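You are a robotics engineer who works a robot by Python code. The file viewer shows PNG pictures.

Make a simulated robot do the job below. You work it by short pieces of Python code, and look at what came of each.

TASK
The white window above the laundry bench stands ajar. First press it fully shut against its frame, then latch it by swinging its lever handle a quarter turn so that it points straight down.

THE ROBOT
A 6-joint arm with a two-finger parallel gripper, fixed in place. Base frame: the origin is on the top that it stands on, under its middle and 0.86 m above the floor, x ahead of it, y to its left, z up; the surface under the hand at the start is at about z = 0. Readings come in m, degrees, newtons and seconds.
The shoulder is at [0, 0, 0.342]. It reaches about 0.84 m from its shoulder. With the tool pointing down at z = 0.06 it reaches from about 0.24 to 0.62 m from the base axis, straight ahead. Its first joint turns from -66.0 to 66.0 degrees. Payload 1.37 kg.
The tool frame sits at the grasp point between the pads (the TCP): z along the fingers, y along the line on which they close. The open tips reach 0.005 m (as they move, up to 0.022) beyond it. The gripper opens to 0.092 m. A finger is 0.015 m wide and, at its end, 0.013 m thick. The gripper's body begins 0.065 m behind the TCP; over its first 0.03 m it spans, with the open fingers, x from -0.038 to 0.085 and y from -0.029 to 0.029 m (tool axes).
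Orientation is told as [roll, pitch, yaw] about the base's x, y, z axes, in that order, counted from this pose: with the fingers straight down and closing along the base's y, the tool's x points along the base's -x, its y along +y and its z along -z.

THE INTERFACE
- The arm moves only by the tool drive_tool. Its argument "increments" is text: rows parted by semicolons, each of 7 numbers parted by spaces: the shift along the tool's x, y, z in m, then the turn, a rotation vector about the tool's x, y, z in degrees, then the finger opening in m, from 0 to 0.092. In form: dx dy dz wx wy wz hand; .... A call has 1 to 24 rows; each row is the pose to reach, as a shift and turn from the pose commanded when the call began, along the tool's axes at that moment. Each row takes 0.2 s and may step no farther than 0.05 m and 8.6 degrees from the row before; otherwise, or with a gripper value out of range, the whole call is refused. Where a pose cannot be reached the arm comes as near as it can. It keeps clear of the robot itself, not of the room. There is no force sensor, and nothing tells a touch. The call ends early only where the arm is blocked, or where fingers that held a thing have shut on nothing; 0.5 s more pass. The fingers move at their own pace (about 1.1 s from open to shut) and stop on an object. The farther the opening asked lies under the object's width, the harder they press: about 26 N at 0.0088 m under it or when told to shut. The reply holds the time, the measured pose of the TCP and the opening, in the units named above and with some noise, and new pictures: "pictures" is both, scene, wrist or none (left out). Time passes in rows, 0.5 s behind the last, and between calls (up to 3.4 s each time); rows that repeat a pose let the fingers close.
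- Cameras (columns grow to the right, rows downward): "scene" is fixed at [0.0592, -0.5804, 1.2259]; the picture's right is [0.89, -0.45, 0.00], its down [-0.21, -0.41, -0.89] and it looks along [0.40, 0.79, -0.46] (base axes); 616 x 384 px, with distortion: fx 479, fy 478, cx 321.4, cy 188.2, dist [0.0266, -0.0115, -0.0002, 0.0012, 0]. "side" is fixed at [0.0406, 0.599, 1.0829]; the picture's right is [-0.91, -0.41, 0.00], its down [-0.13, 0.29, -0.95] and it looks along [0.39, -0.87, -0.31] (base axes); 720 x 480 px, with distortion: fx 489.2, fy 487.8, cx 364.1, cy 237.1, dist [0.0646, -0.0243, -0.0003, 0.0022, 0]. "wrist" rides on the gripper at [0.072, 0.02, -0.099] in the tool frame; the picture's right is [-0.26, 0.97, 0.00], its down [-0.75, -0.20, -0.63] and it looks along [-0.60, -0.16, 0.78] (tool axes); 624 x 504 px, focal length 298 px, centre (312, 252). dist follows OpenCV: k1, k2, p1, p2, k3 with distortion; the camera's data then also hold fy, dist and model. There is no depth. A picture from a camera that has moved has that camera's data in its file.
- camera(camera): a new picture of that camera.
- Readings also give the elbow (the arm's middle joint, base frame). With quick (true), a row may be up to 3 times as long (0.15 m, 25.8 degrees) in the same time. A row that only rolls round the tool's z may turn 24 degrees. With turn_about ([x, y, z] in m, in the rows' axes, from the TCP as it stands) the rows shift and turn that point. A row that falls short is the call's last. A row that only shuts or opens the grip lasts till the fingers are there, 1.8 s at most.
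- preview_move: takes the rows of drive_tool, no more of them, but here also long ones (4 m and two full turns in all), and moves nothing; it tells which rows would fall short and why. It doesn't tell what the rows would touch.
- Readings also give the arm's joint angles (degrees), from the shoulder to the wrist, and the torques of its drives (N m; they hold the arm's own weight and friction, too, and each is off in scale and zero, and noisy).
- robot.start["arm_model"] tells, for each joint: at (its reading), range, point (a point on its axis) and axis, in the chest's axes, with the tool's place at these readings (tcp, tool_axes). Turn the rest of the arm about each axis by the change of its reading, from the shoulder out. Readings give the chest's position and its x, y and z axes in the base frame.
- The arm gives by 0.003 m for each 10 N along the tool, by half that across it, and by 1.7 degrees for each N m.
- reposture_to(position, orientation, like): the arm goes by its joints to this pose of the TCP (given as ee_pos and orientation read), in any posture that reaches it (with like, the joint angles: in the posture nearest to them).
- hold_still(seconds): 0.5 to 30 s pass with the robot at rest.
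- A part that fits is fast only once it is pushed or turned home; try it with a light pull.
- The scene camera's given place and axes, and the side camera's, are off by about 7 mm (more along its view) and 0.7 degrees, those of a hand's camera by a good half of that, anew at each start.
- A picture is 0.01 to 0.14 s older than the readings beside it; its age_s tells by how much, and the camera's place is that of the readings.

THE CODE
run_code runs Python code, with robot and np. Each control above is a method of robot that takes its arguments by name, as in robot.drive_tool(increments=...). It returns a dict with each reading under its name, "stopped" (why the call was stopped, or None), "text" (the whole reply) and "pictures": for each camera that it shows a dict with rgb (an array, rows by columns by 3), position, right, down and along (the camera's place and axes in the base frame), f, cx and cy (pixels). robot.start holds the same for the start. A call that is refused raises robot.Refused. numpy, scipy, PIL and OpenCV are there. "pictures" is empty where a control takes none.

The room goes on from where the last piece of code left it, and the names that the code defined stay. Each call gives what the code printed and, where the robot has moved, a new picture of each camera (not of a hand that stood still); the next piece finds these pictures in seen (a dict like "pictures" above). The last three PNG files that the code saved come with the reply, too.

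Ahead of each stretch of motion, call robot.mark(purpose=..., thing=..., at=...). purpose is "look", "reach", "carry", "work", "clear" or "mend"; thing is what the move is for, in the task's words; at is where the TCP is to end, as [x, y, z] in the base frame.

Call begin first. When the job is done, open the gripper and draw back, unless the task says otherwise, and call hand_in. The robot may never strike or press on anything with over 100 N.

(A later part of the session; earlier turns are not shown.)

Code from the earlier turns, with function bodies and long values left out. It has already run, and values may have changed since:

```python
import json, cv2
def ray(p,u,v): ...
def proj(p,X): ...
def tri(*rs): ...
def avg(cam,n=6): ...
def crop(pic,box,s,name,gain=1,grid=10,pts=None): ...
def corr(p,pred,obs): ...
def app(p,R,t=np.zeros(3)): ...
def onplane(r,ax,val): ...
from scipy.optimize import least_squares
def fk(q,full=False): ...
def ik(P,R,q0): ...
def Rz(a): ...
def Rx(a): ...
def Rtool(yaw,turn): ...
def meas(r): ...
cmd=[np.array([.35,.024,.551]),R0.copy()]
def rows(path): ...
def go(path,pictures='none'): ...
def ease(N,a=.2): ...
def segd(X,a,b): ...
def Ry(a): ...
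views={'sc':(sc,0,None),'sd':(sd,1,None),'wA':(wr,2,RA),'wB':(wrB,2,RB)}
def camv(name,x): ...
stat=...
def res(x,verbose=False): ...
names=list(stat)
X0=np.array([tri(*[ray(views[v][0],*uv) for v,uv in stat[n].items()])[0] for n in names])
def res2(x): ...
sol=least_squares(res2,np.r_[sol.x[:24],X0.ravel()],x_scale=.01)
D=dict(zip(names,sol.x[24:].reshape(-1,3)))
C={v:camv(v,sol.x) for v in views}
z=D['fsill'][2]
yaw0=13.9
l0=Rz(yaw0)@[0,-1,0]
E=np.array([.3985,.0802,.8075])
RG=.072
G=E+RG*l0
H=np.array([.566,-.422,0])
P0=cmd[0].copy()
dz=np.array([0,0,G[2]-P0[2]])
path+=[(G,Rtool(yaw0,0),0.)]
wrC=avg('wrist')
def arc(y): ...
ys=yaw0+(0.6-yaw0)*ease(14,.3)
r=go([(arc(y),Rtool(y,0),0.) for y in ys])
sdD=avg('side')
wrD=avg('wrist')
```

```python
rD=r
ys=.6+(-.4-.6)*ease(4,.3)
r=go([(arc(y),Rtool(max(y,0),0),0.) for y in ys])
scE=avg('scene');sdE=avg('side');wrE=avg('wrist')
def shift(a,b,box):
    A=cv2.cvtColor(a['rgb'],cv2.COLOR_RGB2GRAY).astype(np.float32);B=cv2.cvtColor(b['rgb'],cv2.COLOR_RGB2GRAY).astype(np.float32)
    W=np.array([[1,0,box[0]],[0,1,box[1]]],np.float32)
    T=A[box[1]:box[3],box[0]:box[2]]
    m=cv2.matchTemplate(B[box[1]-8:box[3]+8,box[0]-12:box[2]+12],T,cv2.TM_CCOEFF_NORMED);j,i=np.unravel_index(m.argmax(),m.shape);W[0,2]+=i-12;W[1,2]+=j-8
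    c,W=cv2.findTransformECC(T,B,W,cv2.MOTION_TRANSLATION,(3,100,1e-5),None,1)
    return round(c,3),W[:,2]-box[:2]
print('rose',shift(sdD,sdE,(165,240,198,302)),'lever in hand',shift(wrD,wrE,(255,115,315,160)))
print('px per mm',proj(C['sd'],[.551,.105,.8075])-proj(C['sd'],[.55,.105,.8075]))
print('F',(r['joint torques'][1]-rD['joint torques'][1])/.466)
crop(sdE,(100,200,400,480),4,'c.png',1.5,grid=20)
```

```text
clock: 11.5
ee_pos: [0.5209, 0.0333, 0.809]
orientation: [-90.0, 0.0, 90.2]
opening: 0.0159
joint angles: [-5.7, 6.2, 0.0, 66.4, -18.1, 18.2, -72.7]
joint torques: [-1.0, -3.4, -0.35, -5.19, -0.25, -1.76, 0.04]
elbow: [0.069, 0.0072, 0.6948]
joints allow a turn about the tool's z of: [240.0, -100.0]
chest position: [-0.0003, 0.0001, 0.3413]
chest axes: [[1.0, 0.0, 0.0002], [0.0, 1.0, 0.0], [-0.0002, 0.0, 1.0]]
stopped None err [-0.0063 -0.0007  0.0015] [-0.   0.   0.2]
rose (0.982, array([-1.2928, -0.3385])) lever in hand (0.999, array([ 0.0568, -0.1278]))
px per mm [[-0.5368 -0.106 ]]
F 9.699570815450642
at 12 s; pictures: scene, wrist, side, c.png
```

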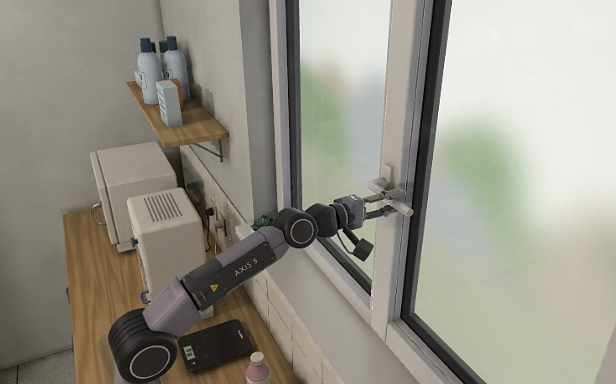

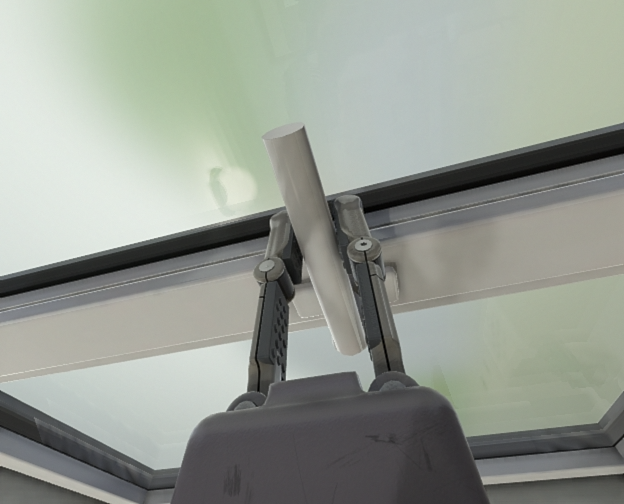

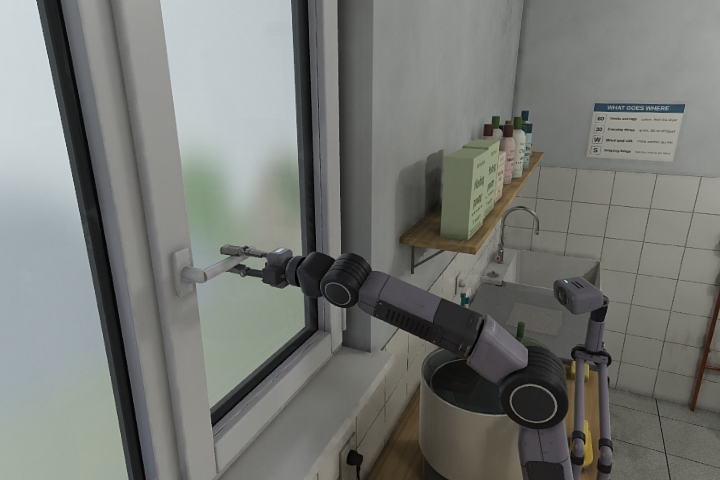

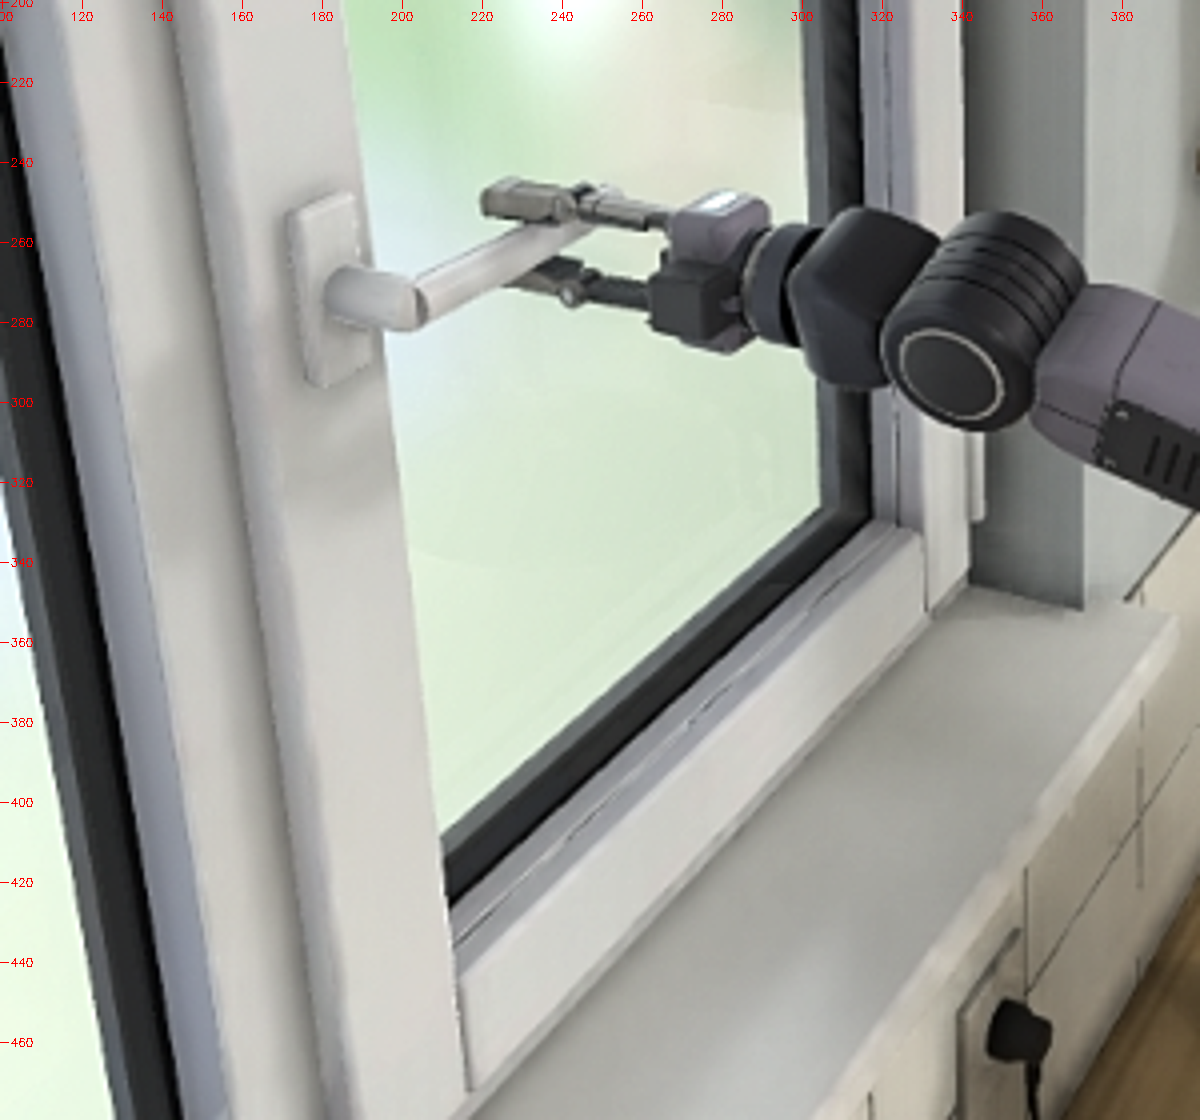

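```python
rE=r
P0=cmd[0].copy()
robot.mark(purpose='work',thing='white window: press it home against its frame',at=(P0+[.004,0,0]).round(4).tolist())
r=go([(P0+[d,0,0],Rtool(0,0),0.) for d in(.002,.004)])
scF=avg('scene');sdF=avg('side');wrF=avg('wrist')
print('rose',shift(sdE,sdF,(165,240,198,302)),'lever in hand',shift(wrE,wrF,(255,115,315,160)))
print('F',(r['joint torques'][1]-rD['joint torques'][1])/.466)
def wrench(r,r0):
    P,R,pts,axs=fk(r['joint angles'],True);idx=[0,1,3,4,5,6]
    J=np.array([np.cross(axs[i],P-pts[i]) for i in idx]);t=(np.array(r['joint torques'])-r0['joint torques'])[idx]
    f=np.linalg.lstsq(J,t,rcond=None)[0];return f,t-J@f
print(wrench(rE,rD),wrench(r,rD))
```

```text
clock: 12.2
ee_pos: [0.5218, 0.0328, 0.8072]
orientation: [-89.8, 0.0, 90.2]
opening: 0.0159
joint angles: [-5.7, 6.5, 0.0, 66.0, -18.1, 18.4, -72.7]
joint torques: [-0.17, -1.24, -0.42, -5.48, -0.35, -1.96, 0.1]
elbow: [0.071, 0.0063, 0.6972]
joints allow a turn about the tool's z of: [240.0, -100.0]
chest position: [-0.0004, 0.0001, 0.3413]
chest axes: [[1.0, 0.0, 0.0003], [0.0, 1.0, 0.0], [-0.0003, 0.0, 1.0]]
stopped None err [-0.0094 -0.0012 -0.0003] [-0.0003  0.2     0.2   ]
rose (0.999, array([-0.0054,  0.0133])) lever in hand (0.996, array([0.1793, 1.5572]))
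F 14.334763948497853
(array([15.2596,  1.5351,  5.0629]), array([-0.0341,  0.0088, -0.0263, -0.246 ,  0.0637,  0.1299])) (array([22.5283,  0.3692,  7.2971]), array([-0.0501,  0.032 , -0.1164, -0.2371,  0.2173,  0.19  ]))
at 12 s; pictures: scene, wrist, side
```

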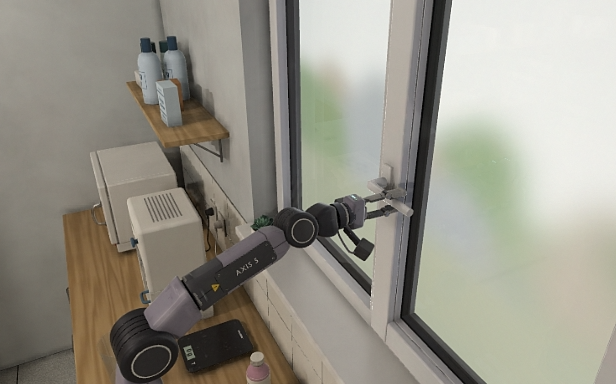

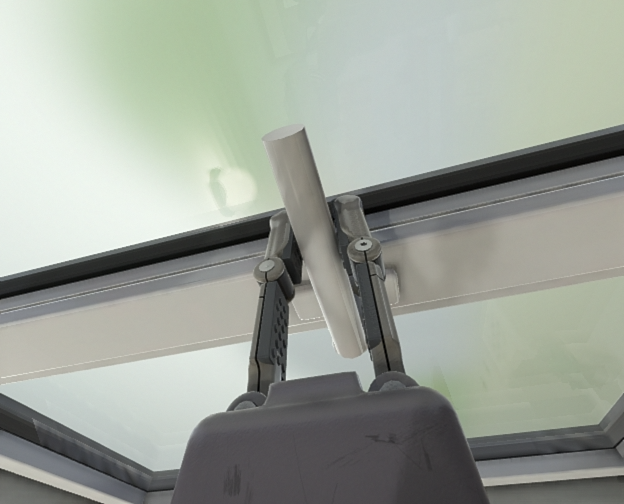

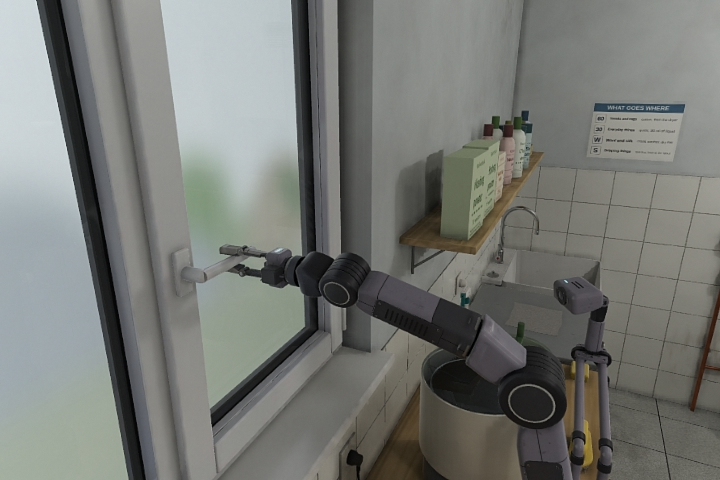

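```python
rF=r;PF,RF=meas(r)
views['wF']=(wrF,2,RF);CF=camv('wF',sol.x)
piv=np.array([.5222,.1052,.8075])
pts=np.array([piv,piv+[0,-.119,0],piv+[.0325,0,0]]+[piv+[.0325,a*.014,b*.034] for a in(1,-1) for b in(1,-1)])
crop(sdF,(160,230,260,310),10,'a.png',1.5,pts=proj(C['sd'],pts))
crop(scF,(350,150,430,230),10,'b.png',1.2,pts=proj(C['sc'],pts))
crop(wrF,(220,100,440,380),4,'c.png',1.2,grid=20,pts=proj(CF,pts))
```

```text
at 12 s; pictures: a.png, b.png, c.png
```

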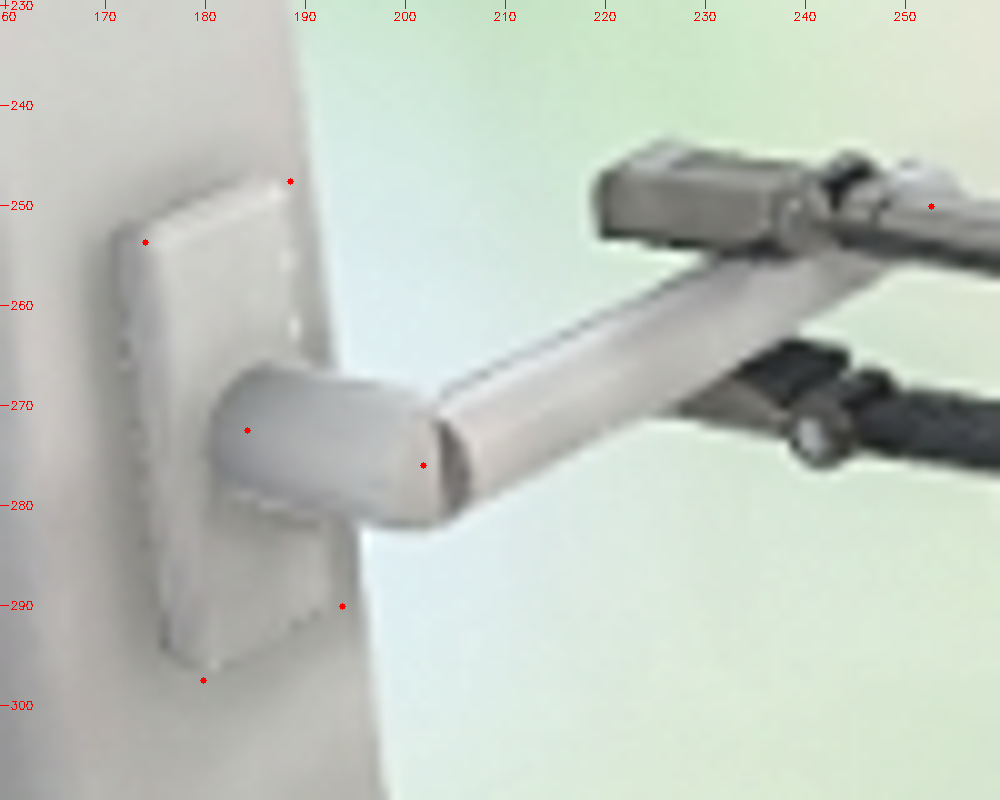

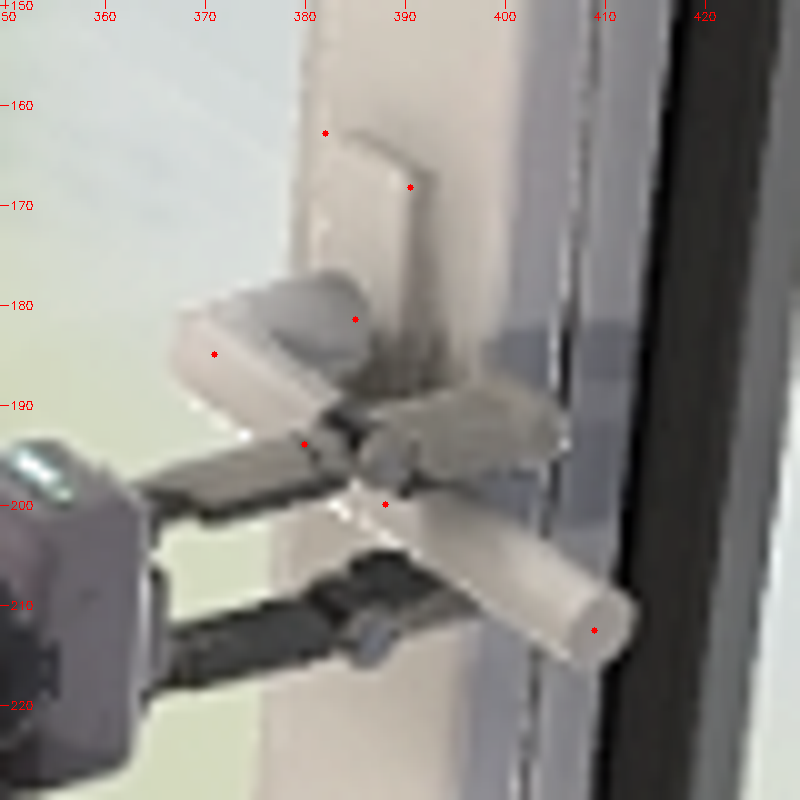

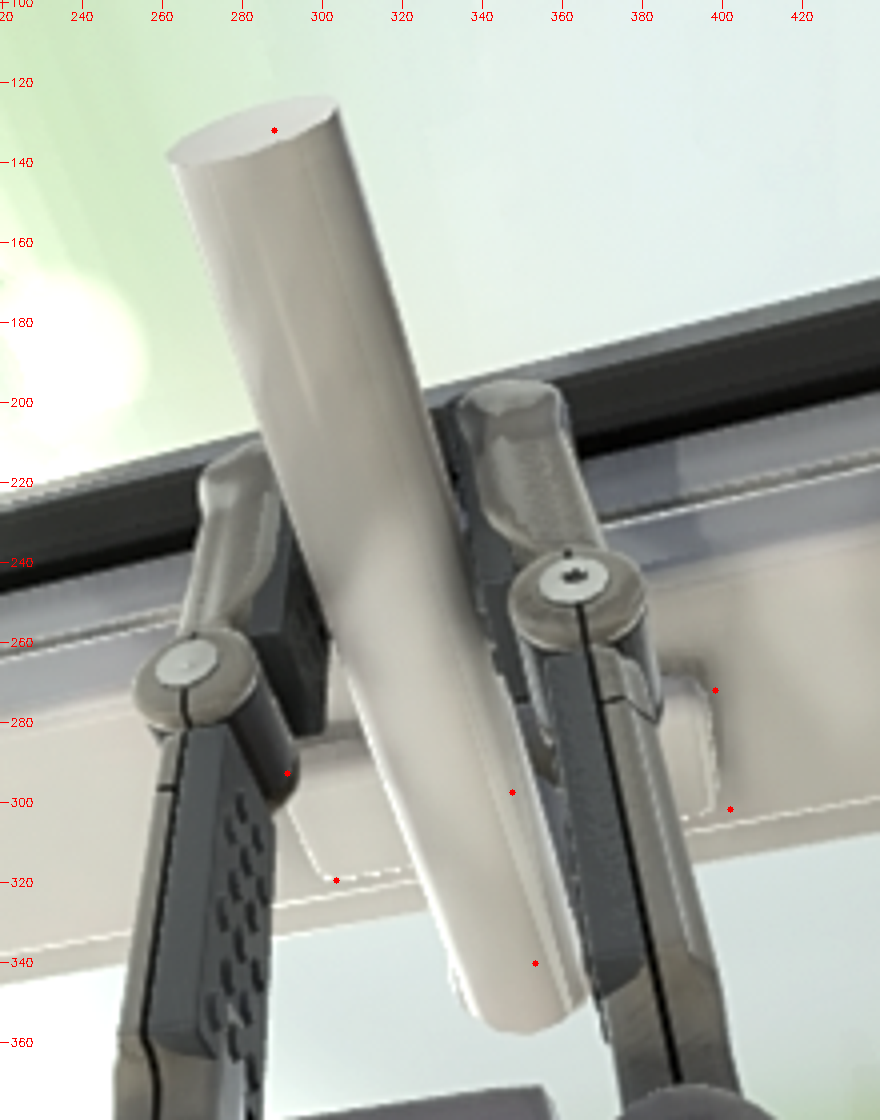

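```python
P0=cmd[0].copy();pv=np.array([P0[0],.1052,.8078])
def turnP(t,x):
    P=pv+Rx(t)@(P0-pv);P[0]=x;return P
path=[(turnP(90*s,np.interp(s,[0,.15,.7,1],[P0[0],.5295,.5285,.527])),Rtool(0,90*s),0.) for s in ease(22,.18)]
print(robot.preview_move(increments=rows(path))['text'],path[-1][0])
robot.mark(purpose='work',thing='lever handle: quarter turn to point straight down',at=path[-1][0].round(4).tolist())
r=go(path)
scG=avg('scene');sdG=avg('side');wrG=avg('wrist')
print('rose',shift(sdF,sdG,(160,235,198,265)),'lever in hand',shift(wrF,wrG,(255,115,315,160)))
crop(sdG,(130,220,330,400),5,'a.png',1.5,grid=20)
crop(scG,(320,140,440,270),8,'b.png',1.2)
```

```text
every row is in reach [0.527  0.1055 0.7366]
clock: 17.0
ee_pos: [0.5223, 0.0909, 0.7386]
orientation: [-103.3, -89.2, 101.6]
opening: 0.0185
joint angles: [-16.5, 5.4, 0.0, 82.4, -83.7, 18.3, 82.5]
joint torques: [-13.39, -1.29, -0.54, -3.52, 0.27, -4.94, 0.67]
elbow: [0.0604, 0.0148, 0.694]
joints allow a turn about the tool's z of: [90.0, -250.0]
chest position: [-0.0003, -0.0, 0.3413]
chest axes: [[1.0, 0.0, 0.0001], [0.0, 1.0, 0.0005], [-0.0001, -0.0005, 1.0]]
stopped None err [-0.0047 -0.0146  0.002 ] [-0.7812 -0.1725 -1.7   ]
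rose (0.992, array([-0.0352,  0.0373])) lever in hand (0.624, array([-17.8565,   0.5508]))
at 17 s; pictures: scene, wrist, side, a.png, b.png
```

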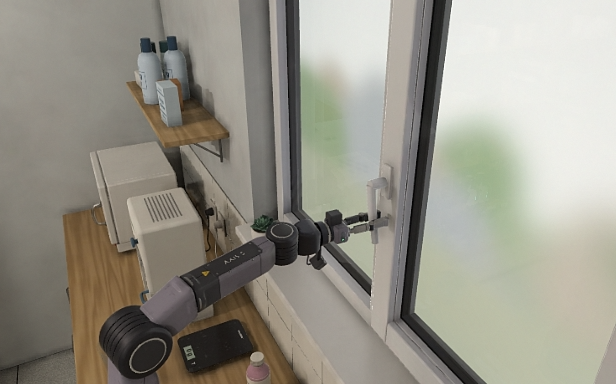

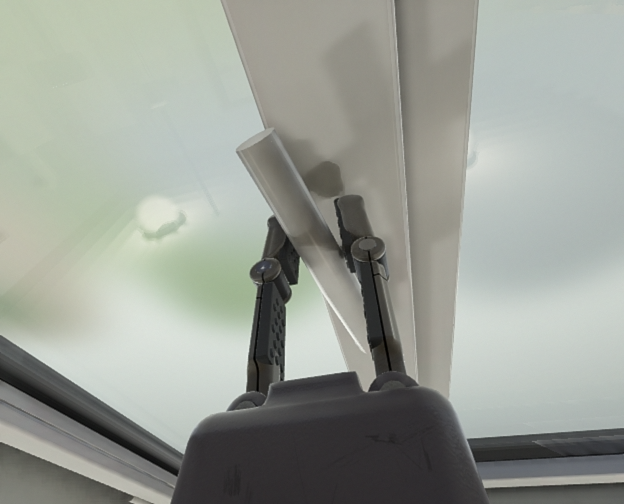

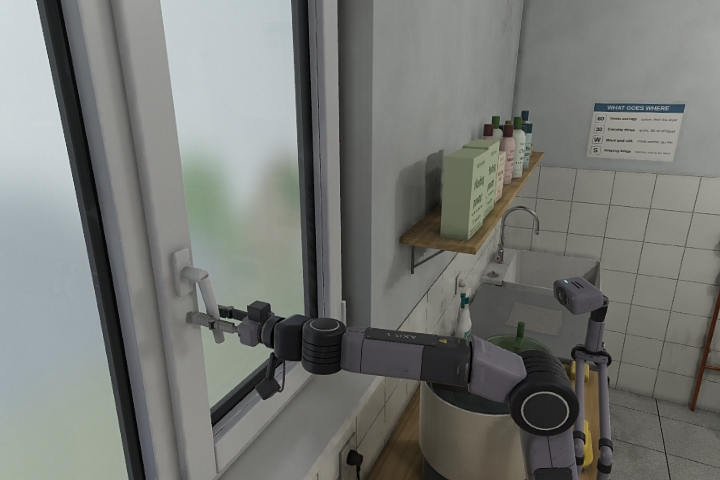

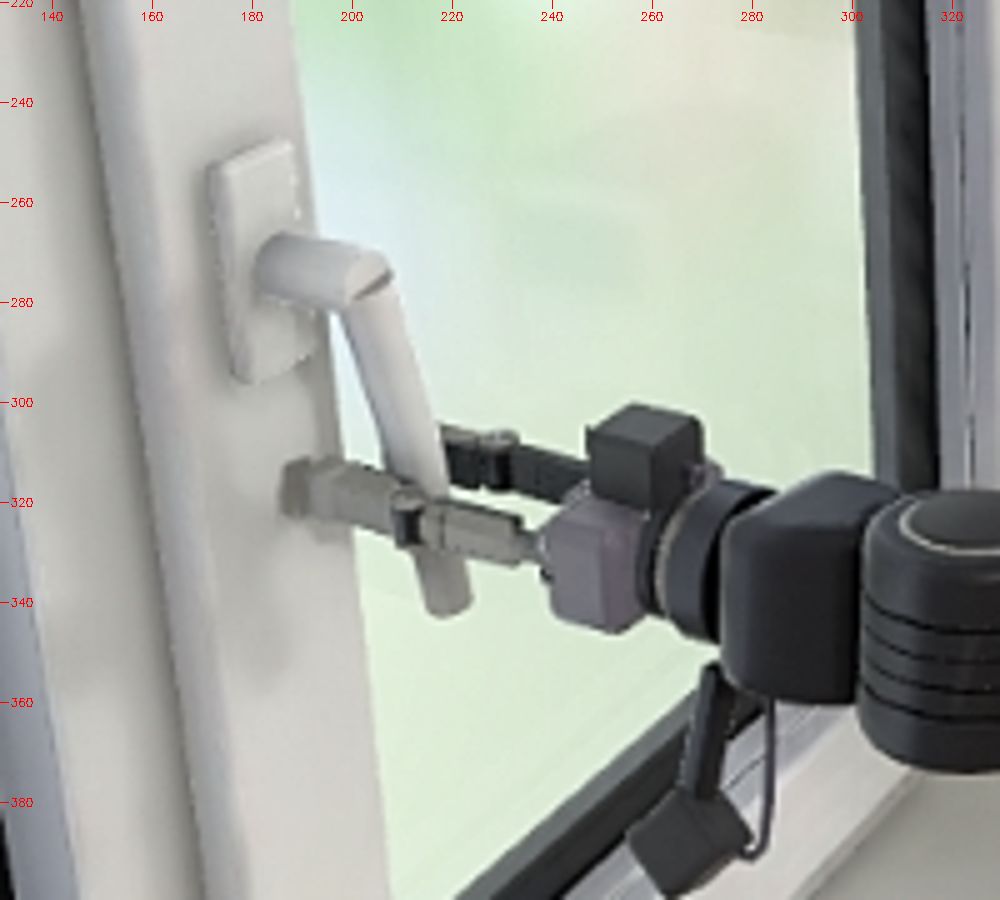

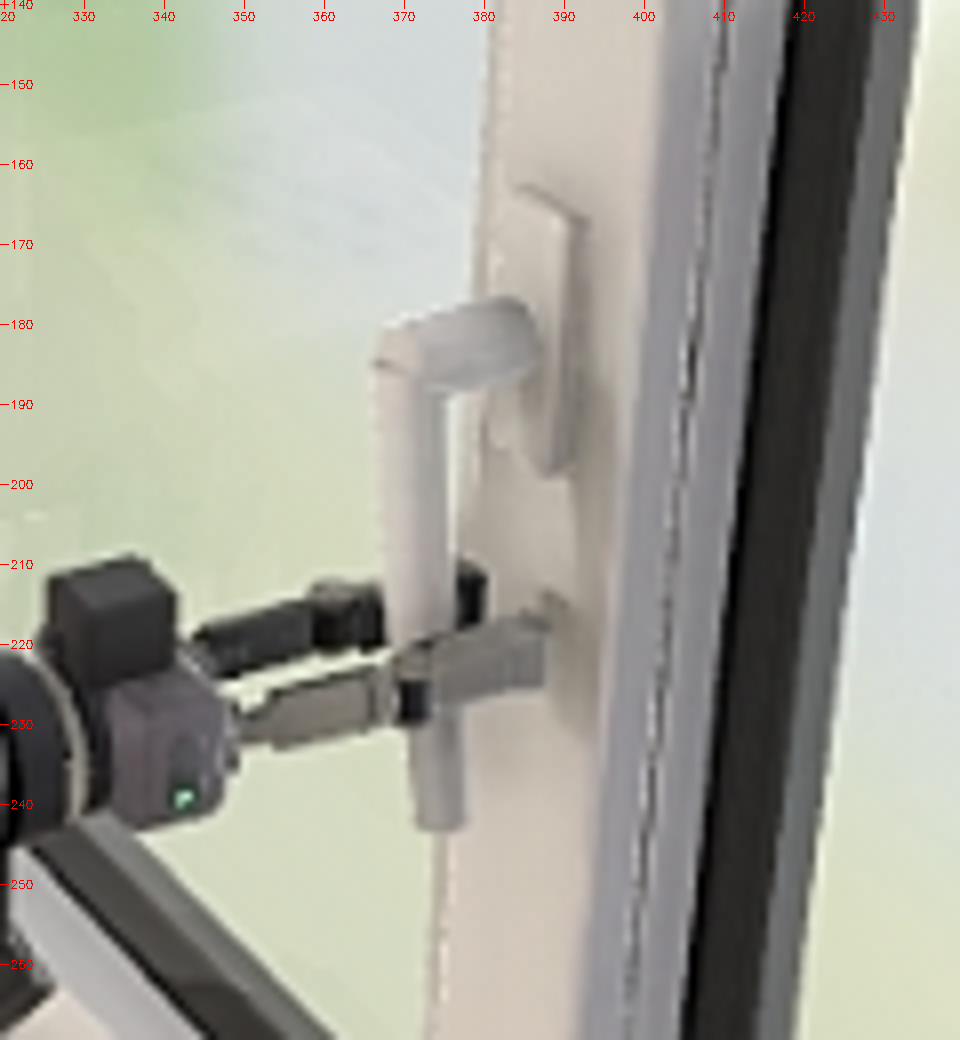

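```python
rG=r
def lever_angle(r,w,uv):
    P,R=meas(r);views['w']=(w,2,R);c=camv('w',sol.x);o,d=ray(c,*uv)
    f=lambda x:np.cross(np.array([x[1],.1052,.8082])+Rx(x[0])@[0,-.119,0]-o,d)*1000
    return least_squares(f,[80,.522],x_scale=[1,.001]).x
print(lever_angle(r,wrG,(255,140)))
for t in(75,78,81,90):
    X=np.array([.5222,.1052,.8082])+Rx(t)@[0,-.119,0];print(t,proj(C['sd'],X),proj(C['sc'],X))
print(wrench(r,rD))
print(fk(r['joint angles'])[0],ik(*cmd,r['joint angles']))
crop(wrG,(200,100,460,380),4,'c.png',1.4,grid=20)
```

```text
[77.0392  0.5288]
75 [[223.3554 336.5249]] [[376.5498 242.9228]]
78 [[220.8356 339.1911]] [[374.8022 242.0249]]
81 [[218.2333 341.7309]] [[373.0644 240.9861]]
90 [[209.9733 348.5106]] [[367.9492 237.074 ]]
(array([ 7.9642, 25.1944, -1.3098]), array([-0.2518,  0.086 , -0.1347,  0.0123,  0.7275,  0.76  ]))
[0.524  0.0922 0.7376] [-17.5624   6.2184   0.      81.5185 -82.8971  17.7024  82.5459]
at 17 s; pictures: c.png
```

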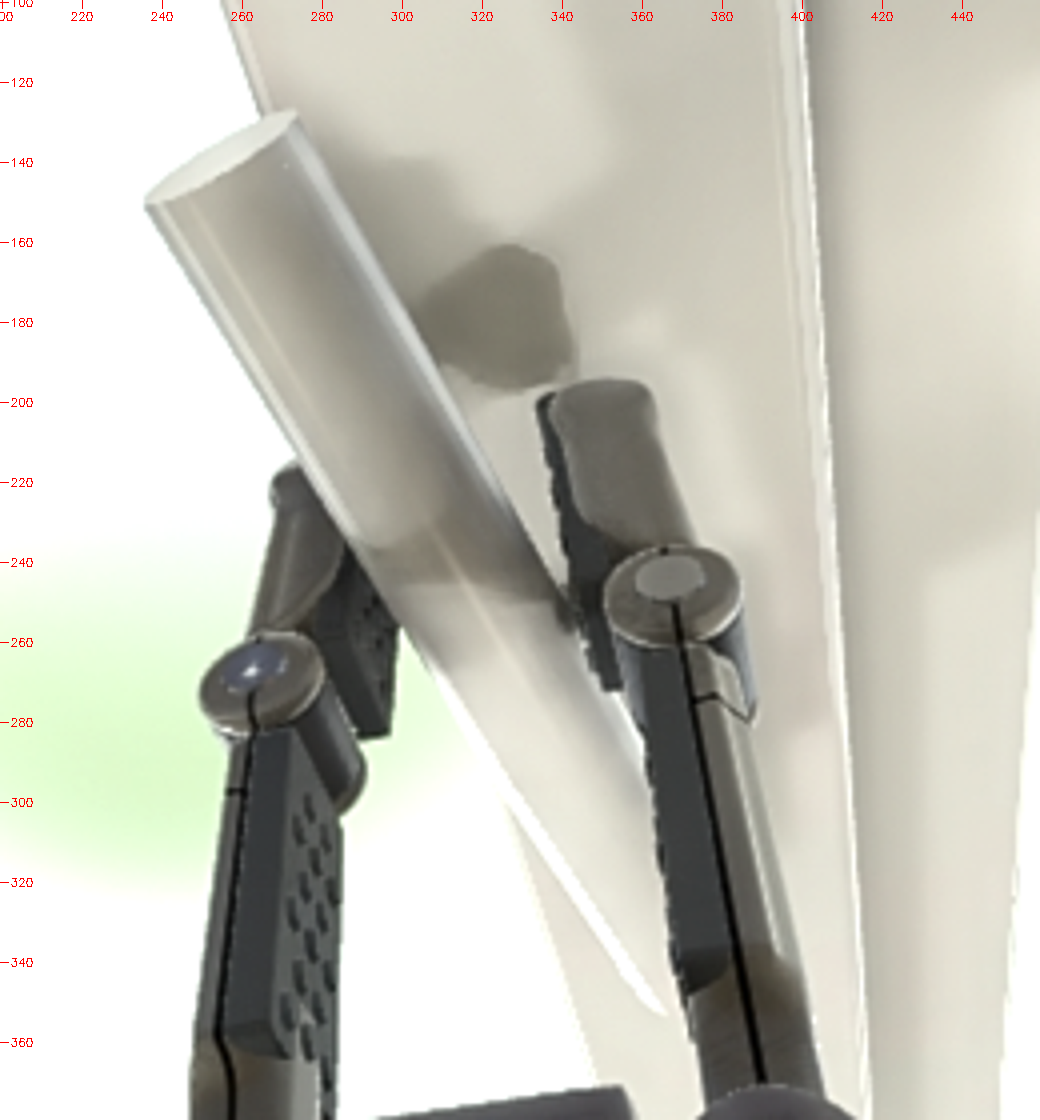

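```python
P0=cmd[0].copy()
robot.mark(purpose='work',thing='lever handle: finish the quarter turn to straight down',at=[.522,.1052,.7366])
r=go([(P0+np.array([-.0005,.010,0])*s,Rtool(0,90),0.) for s in ease(4,.3)])
scH=avg('scene');sdH=avg('side');wrH=avg('wrist');rH=r
print(wrench(r,rD))
crop(sdH,(130,220,330,400),5,'a.png',1.5,grid=20,pts=proj(C['sd'],[np.array([.5222,.1052,.8082])+Rx(t)@[0,-.119,0] for t in(78,84,90)]))
```

```text
clock: 18.0
ee_pos: [0.5229, 0.1018, 0.7361]
orientation: [-90.0, -89.4, 88.5]
opening: 0.0163
joint angles: [-18.0, 5.8, 0.0, 82.2, -84.5, 19.7, 83.6]
joint torques: [-14.08, -4.07, -0.2, -6.01, -0.31, -5.13, 0.5]
elbow: [0.0633, 0.0197, 0.6959]
joints allow a turn about the tool's z of: [90.0, -250.0]
chest position: [-0.0003, -0.0, 0.3413]
chest axes: [[1.0, 0.0, 0.0], [0.0, 1.0, 0.0005], [0.0, -0.0005, 1.0]]
stopped None err [-0.0036 -0.0137 -0.0005] [-0.6     0.0079 -1.5   ]
(array([ 7.1243, 26.4024,  4.0428]), array([-0.3052,  0.1092, -0.1312, -0.2226,  0.8816,  0.5896]))
at 18 s; pictures: scene, wrist, side, a.png
```

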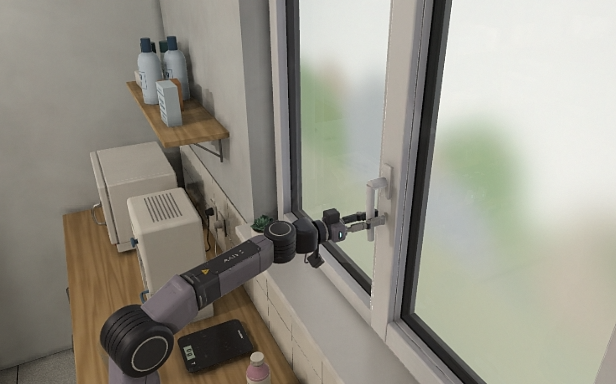

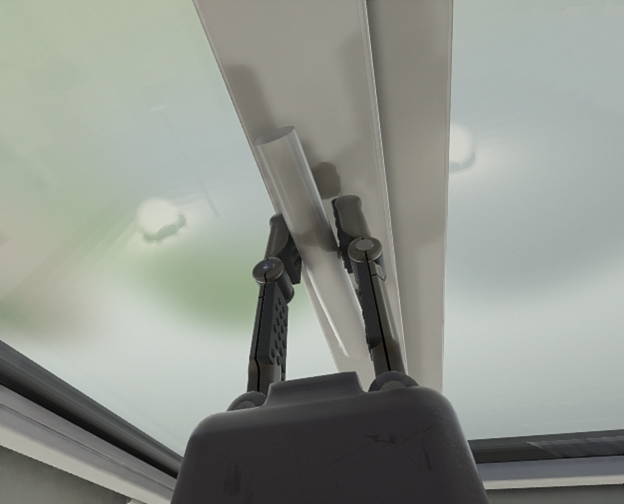

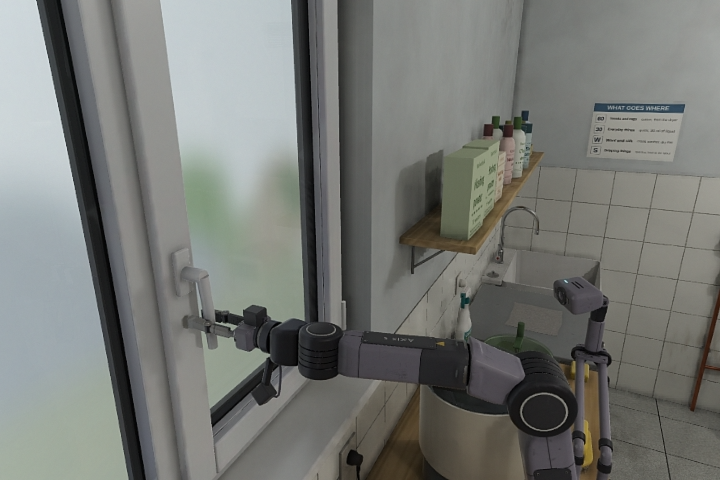

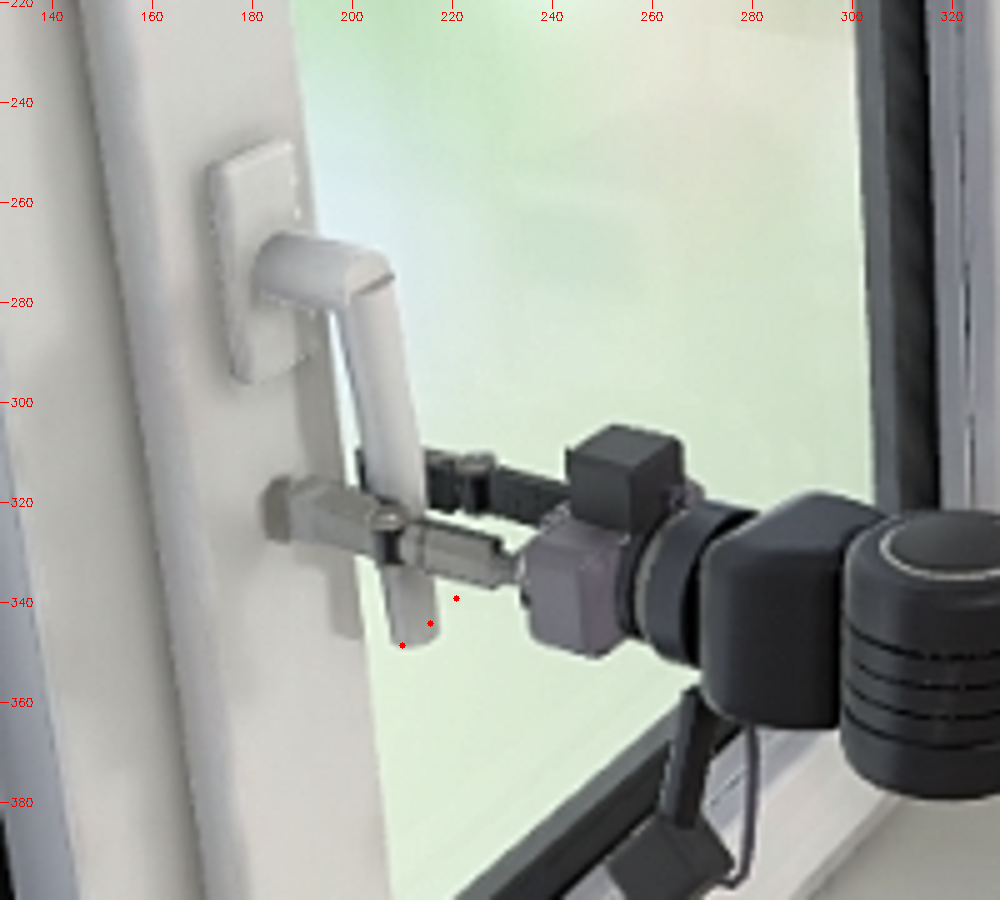

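```python
P0=cmd[0].copy()
r=go([(P0+np.array([-.001,.0042,0])*s,Rtool(0,90.5),0.) for s in (.5,1)])
scI=avg('scene');sdI=avg('side');wrI=avg('wrist');rI=r
print(wrench(r,rD))
pts=[np.array([.5222,.1052,.8082])+Rx(t)@[0,-.119,0] for t in(84,87,90,93)]
crop(sdI,(160,240,260,370),8,'a.png',1.5,grid=20,pts=proj(C['sd'],pts))
crop(wrI,(160,0,460,400),3,'b.png',1.4,grid=20)
```

```text
clock: 18.7
ee_pos: [0.5241, 0.1037, 0.7352]
orientation: [64.4, -89.6, -65.9]
opening: 0.016
joint angles: [-18.5, 6.0, 0.0, 82.0, -83.9, 20.2, 83.9]
joint torques: [-14.6, -5.57, -0.41, -6.21, -0.28, -5.22, 0.24]
elbow: [0.0663, 0.0213, 0.6935]
joints allow a turn about the tool's z of: [90.0, -250.0]
chest position: [-0.0003, -0.0, 0.3413]
chest axes: [[1.0, 0.0, 0.0], [0.0, 1.0, 0.0005], [0.0, -0.0005, 1.0]]
stopped None err [-0.0014 -0.016  -0.0014] [-0.137   0.1746 -1.4992]
(array([ 3.0164, 26.6466,  4.146 ]), array([-0.283 ,  0.1047, -0.1296, -0.2014,  0.8212,  0.3297]))
at 19 s; pictures: scene, wrist, side, a.png, b.png
```

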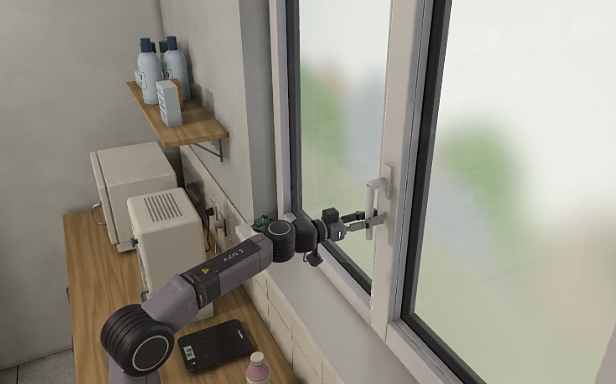

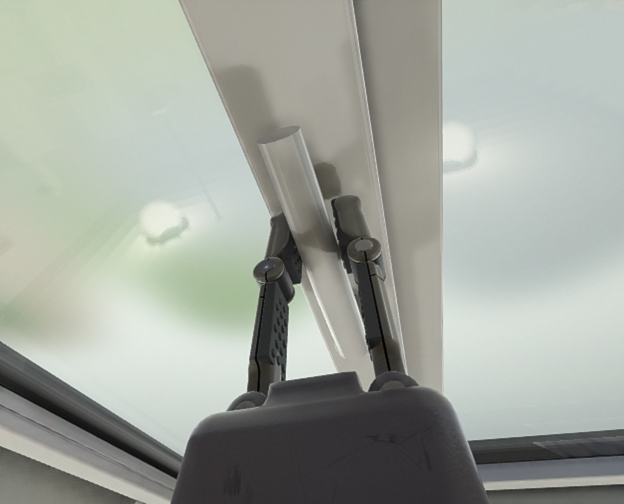

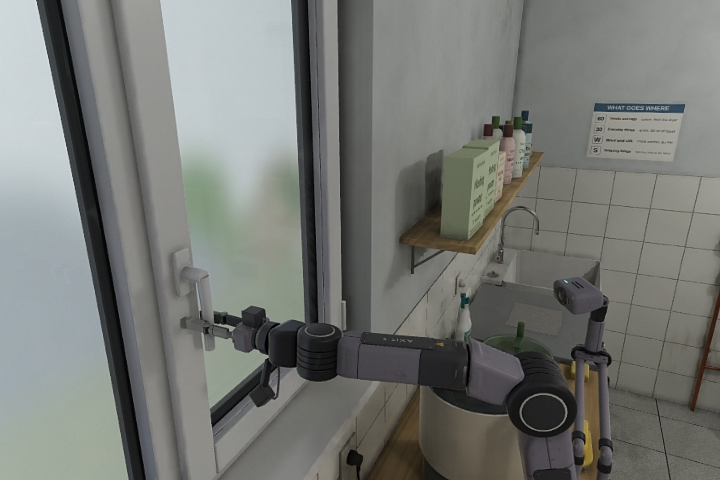

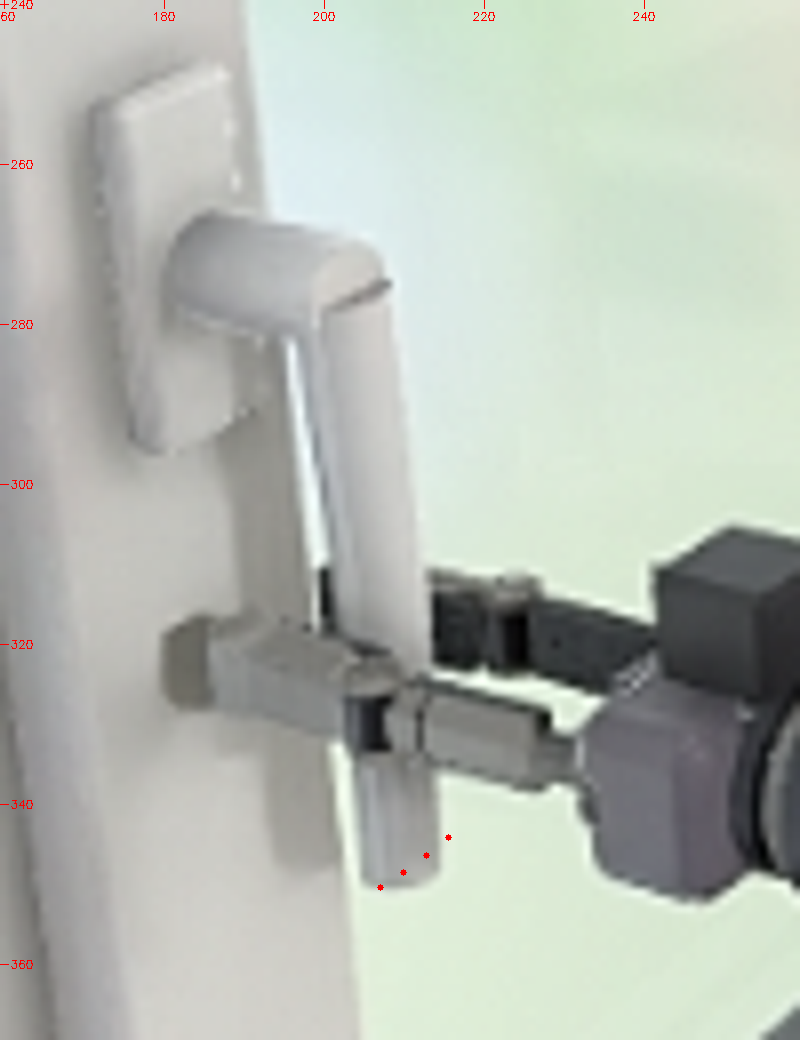

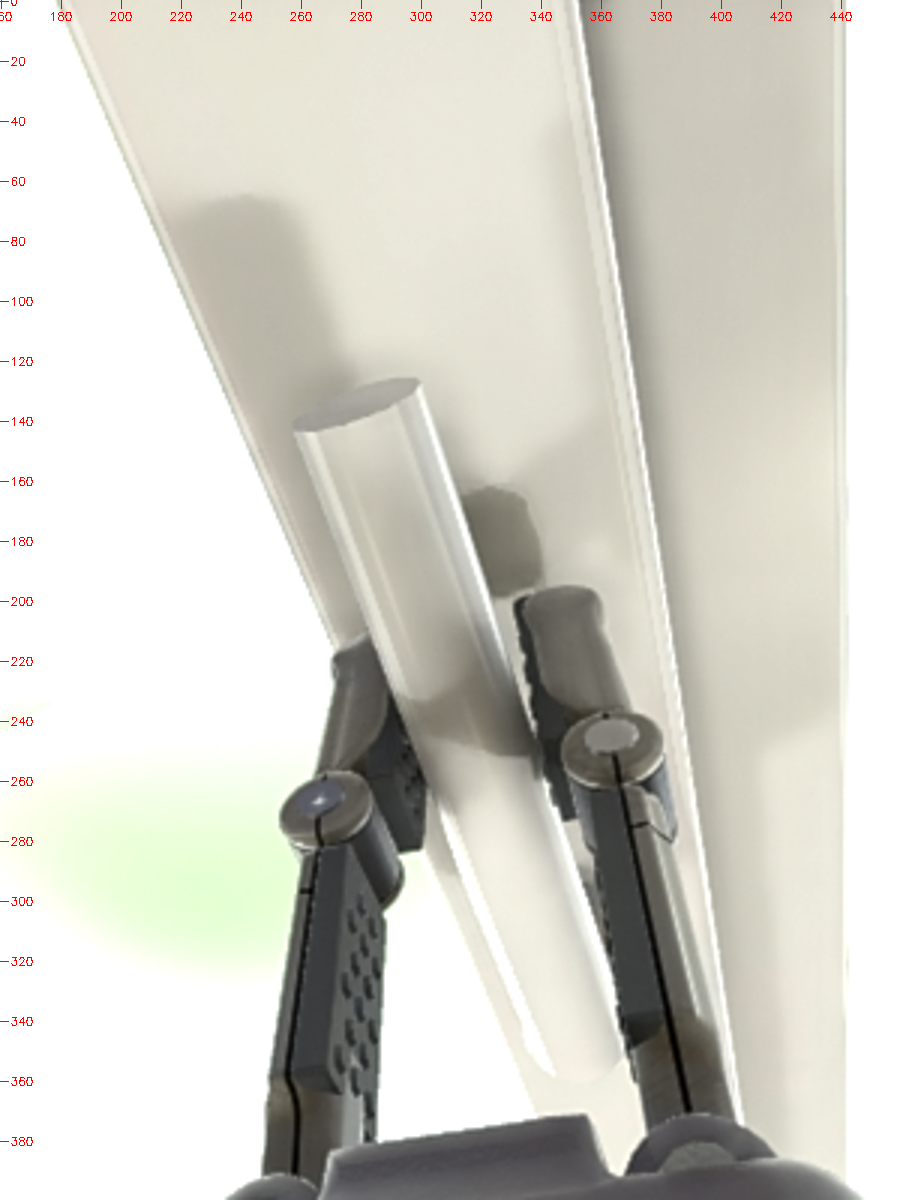

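```python
def nrm(p,a,b):
    n=np.cross(ray(p,*a)[1],ray(p,*b)[1]);return n/np.linalg.norm(n)
up=np.cross(nrm(wrI,(180.2,0),(271.2,216.2)),nrm(wrI,(352.8,0),(407.2,372.8)));up/=np.linalg.norm(up)*np.sign(up[2])
nl=nrm(wrI,(257.5,142.2),(343.8,357.2))+nrm(wrI,(299.8,127.8),(367.8,349.5));nl/=np.linalg.norm(nl)
print(up,nl,np.degrees(np.arcsin(nl@up)))
print(lever_angle(rI,wrI,(278.7,134.7)))
print('sash',shift(sdF,sdI,(160,235,198,265)))
```

```text
[-0.0027 -0.0009  1.    ] [-0.2145 -0.9766  0.0144] 0.9080019672545906
[87.9253  0.5264]
sash (0.992, array([-0.0491,  0.0428]))
at 19 s; pictures: none, as the robot has not moved
```

```python
P0=cmd[0].copy();P1=np.array([.5185,.1055,.736])
robot.mark(purpose='work',thing='lever handle: light pull to check that the window is latched',at=P1.tolist())
r=go([(P0+(P1-P0)*s,Rtool(0,90),0.) for s in ease(4,.3)])
sdJ=avg('side');wrJ=avg('wrist');rJ=r
print(wrench(r,rD));print('sash',shift(sdI,sdJ,(160,235,198,265)),'lever',shift(sdI,sdJ,(200,340,220,356)))
```

```text
clock: 19.7
ee_pos: [0.5217, 0.1038, 0.7358]
orientation: [-109.0, -89.8, 108.4]
opening: 0.016
joint angles: [-18.0, 5.4, 0.0, 82.8, -85.0, 18.5, 84.5]
joint torques: [-3.06, -10.79, -0.44, -3.36, -0.09, -0.83, 0.36]
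elbow: [0.0613, 0.0198, 0.6938]
joints allow a turn about the tool's z of: [90.0, -260.0]
chest position: [-0.0002, 0.0001, 0.3413]
chest axes: [[1.0, 0.0001, -0.0002], [-0.0001, 1.0, 0.0001], [0.0002, -0.0001, 1.0]]
stopped None err [ 0.0032 -0.0017 -0.0002] [-0.1894 -0.0641 -0.6   ]
(array([-13.5361,   1.7047,  -3.7257]), array([-0.0775,  0.0217,  0.0099, -0.325 ,  0.2142,  0.4503]))
sash (0.993, array([0.7919, 0.2504])) lever (0.976, array([0.5749, 0.2652]))
at 20 s; pictures: scene, wrist, side
```

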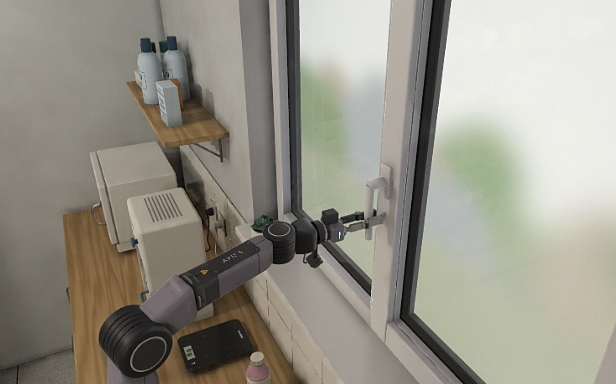

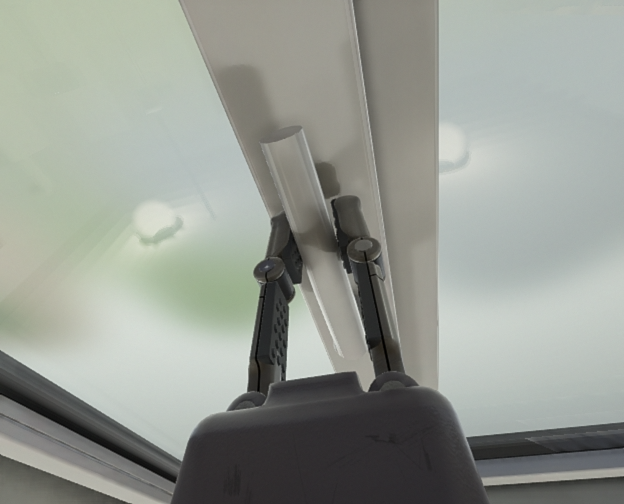

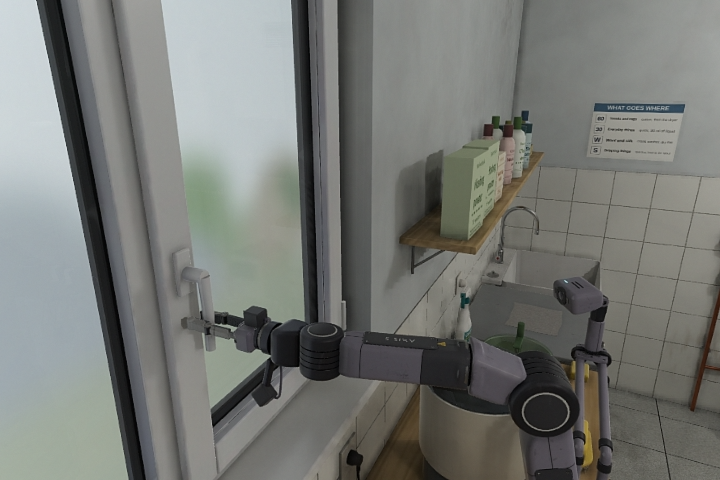

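```python
P0=cmd[0].copy();P1=np.array([.526,.105,.736]);P2=np.array([.40,.105,.736])
Rr=Rtool(0,90)
path=[(P0+(P1-P0)*s,Rr,0.) for s in(.5,1)]+[(P1,Rr,.055)]+[(P1+(P2-P1)*s,Rr,.055+.037*min(1,1.5*s)) for s in ease(8,.3)]
robot.mark(purpose='clear',thing='lever handle of the latched window',at=P2.tolist())
r=go(path)
scK=avg('scene');sdK=avg('side');wrK=avg('wrist')
print('sash vs pressed',shift(sdI,sdK,(160,235,198,265)),'lever',shift(sdI,sdK,(200,340,220,356)))
crop(sdK,(100,200,400,480),4,'a.png',1.5,grid=20)
crop(wrK,(160,0,460,400),3,'b.png',1.3,grid=20)
```

```text
clock: 22.9
ee_pos: [0.3995, 0.1045, 0.7368]
orientation: [-149.7, -89.8, 149.8]
opening: 0.0919
joint angles: [-26.9, -13.0, 0.0, 101.5, -87.5, 26.8, 87.0]
joint torques: [-0.87, -3.84, -0.23, -3.8, -0.3, 0.01, 0.01]
elbow: [-0.0465, -0.0255, 0.6967]
joints allow a turn about the tool's z of: [80.0, -260.0]
chest position: [-0.0003, 0.0001, 0.3413]
chest axes: [[1.0, 0.0, 0.0], [0.0, 1.0, 0.0], [0.0, 0.0, 1.0]]
stopped None err [-0.0005 -0.0005  0.0008] [-0.1008 -0.1728  0.1   ]
sash vs pressed (0.999, array([0.0154, 0.009 ])) lever (0.891, array([-0.0219,  0.5784]))
at 23 s; pictures: scene, wrist, side, a.png, b.png
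```

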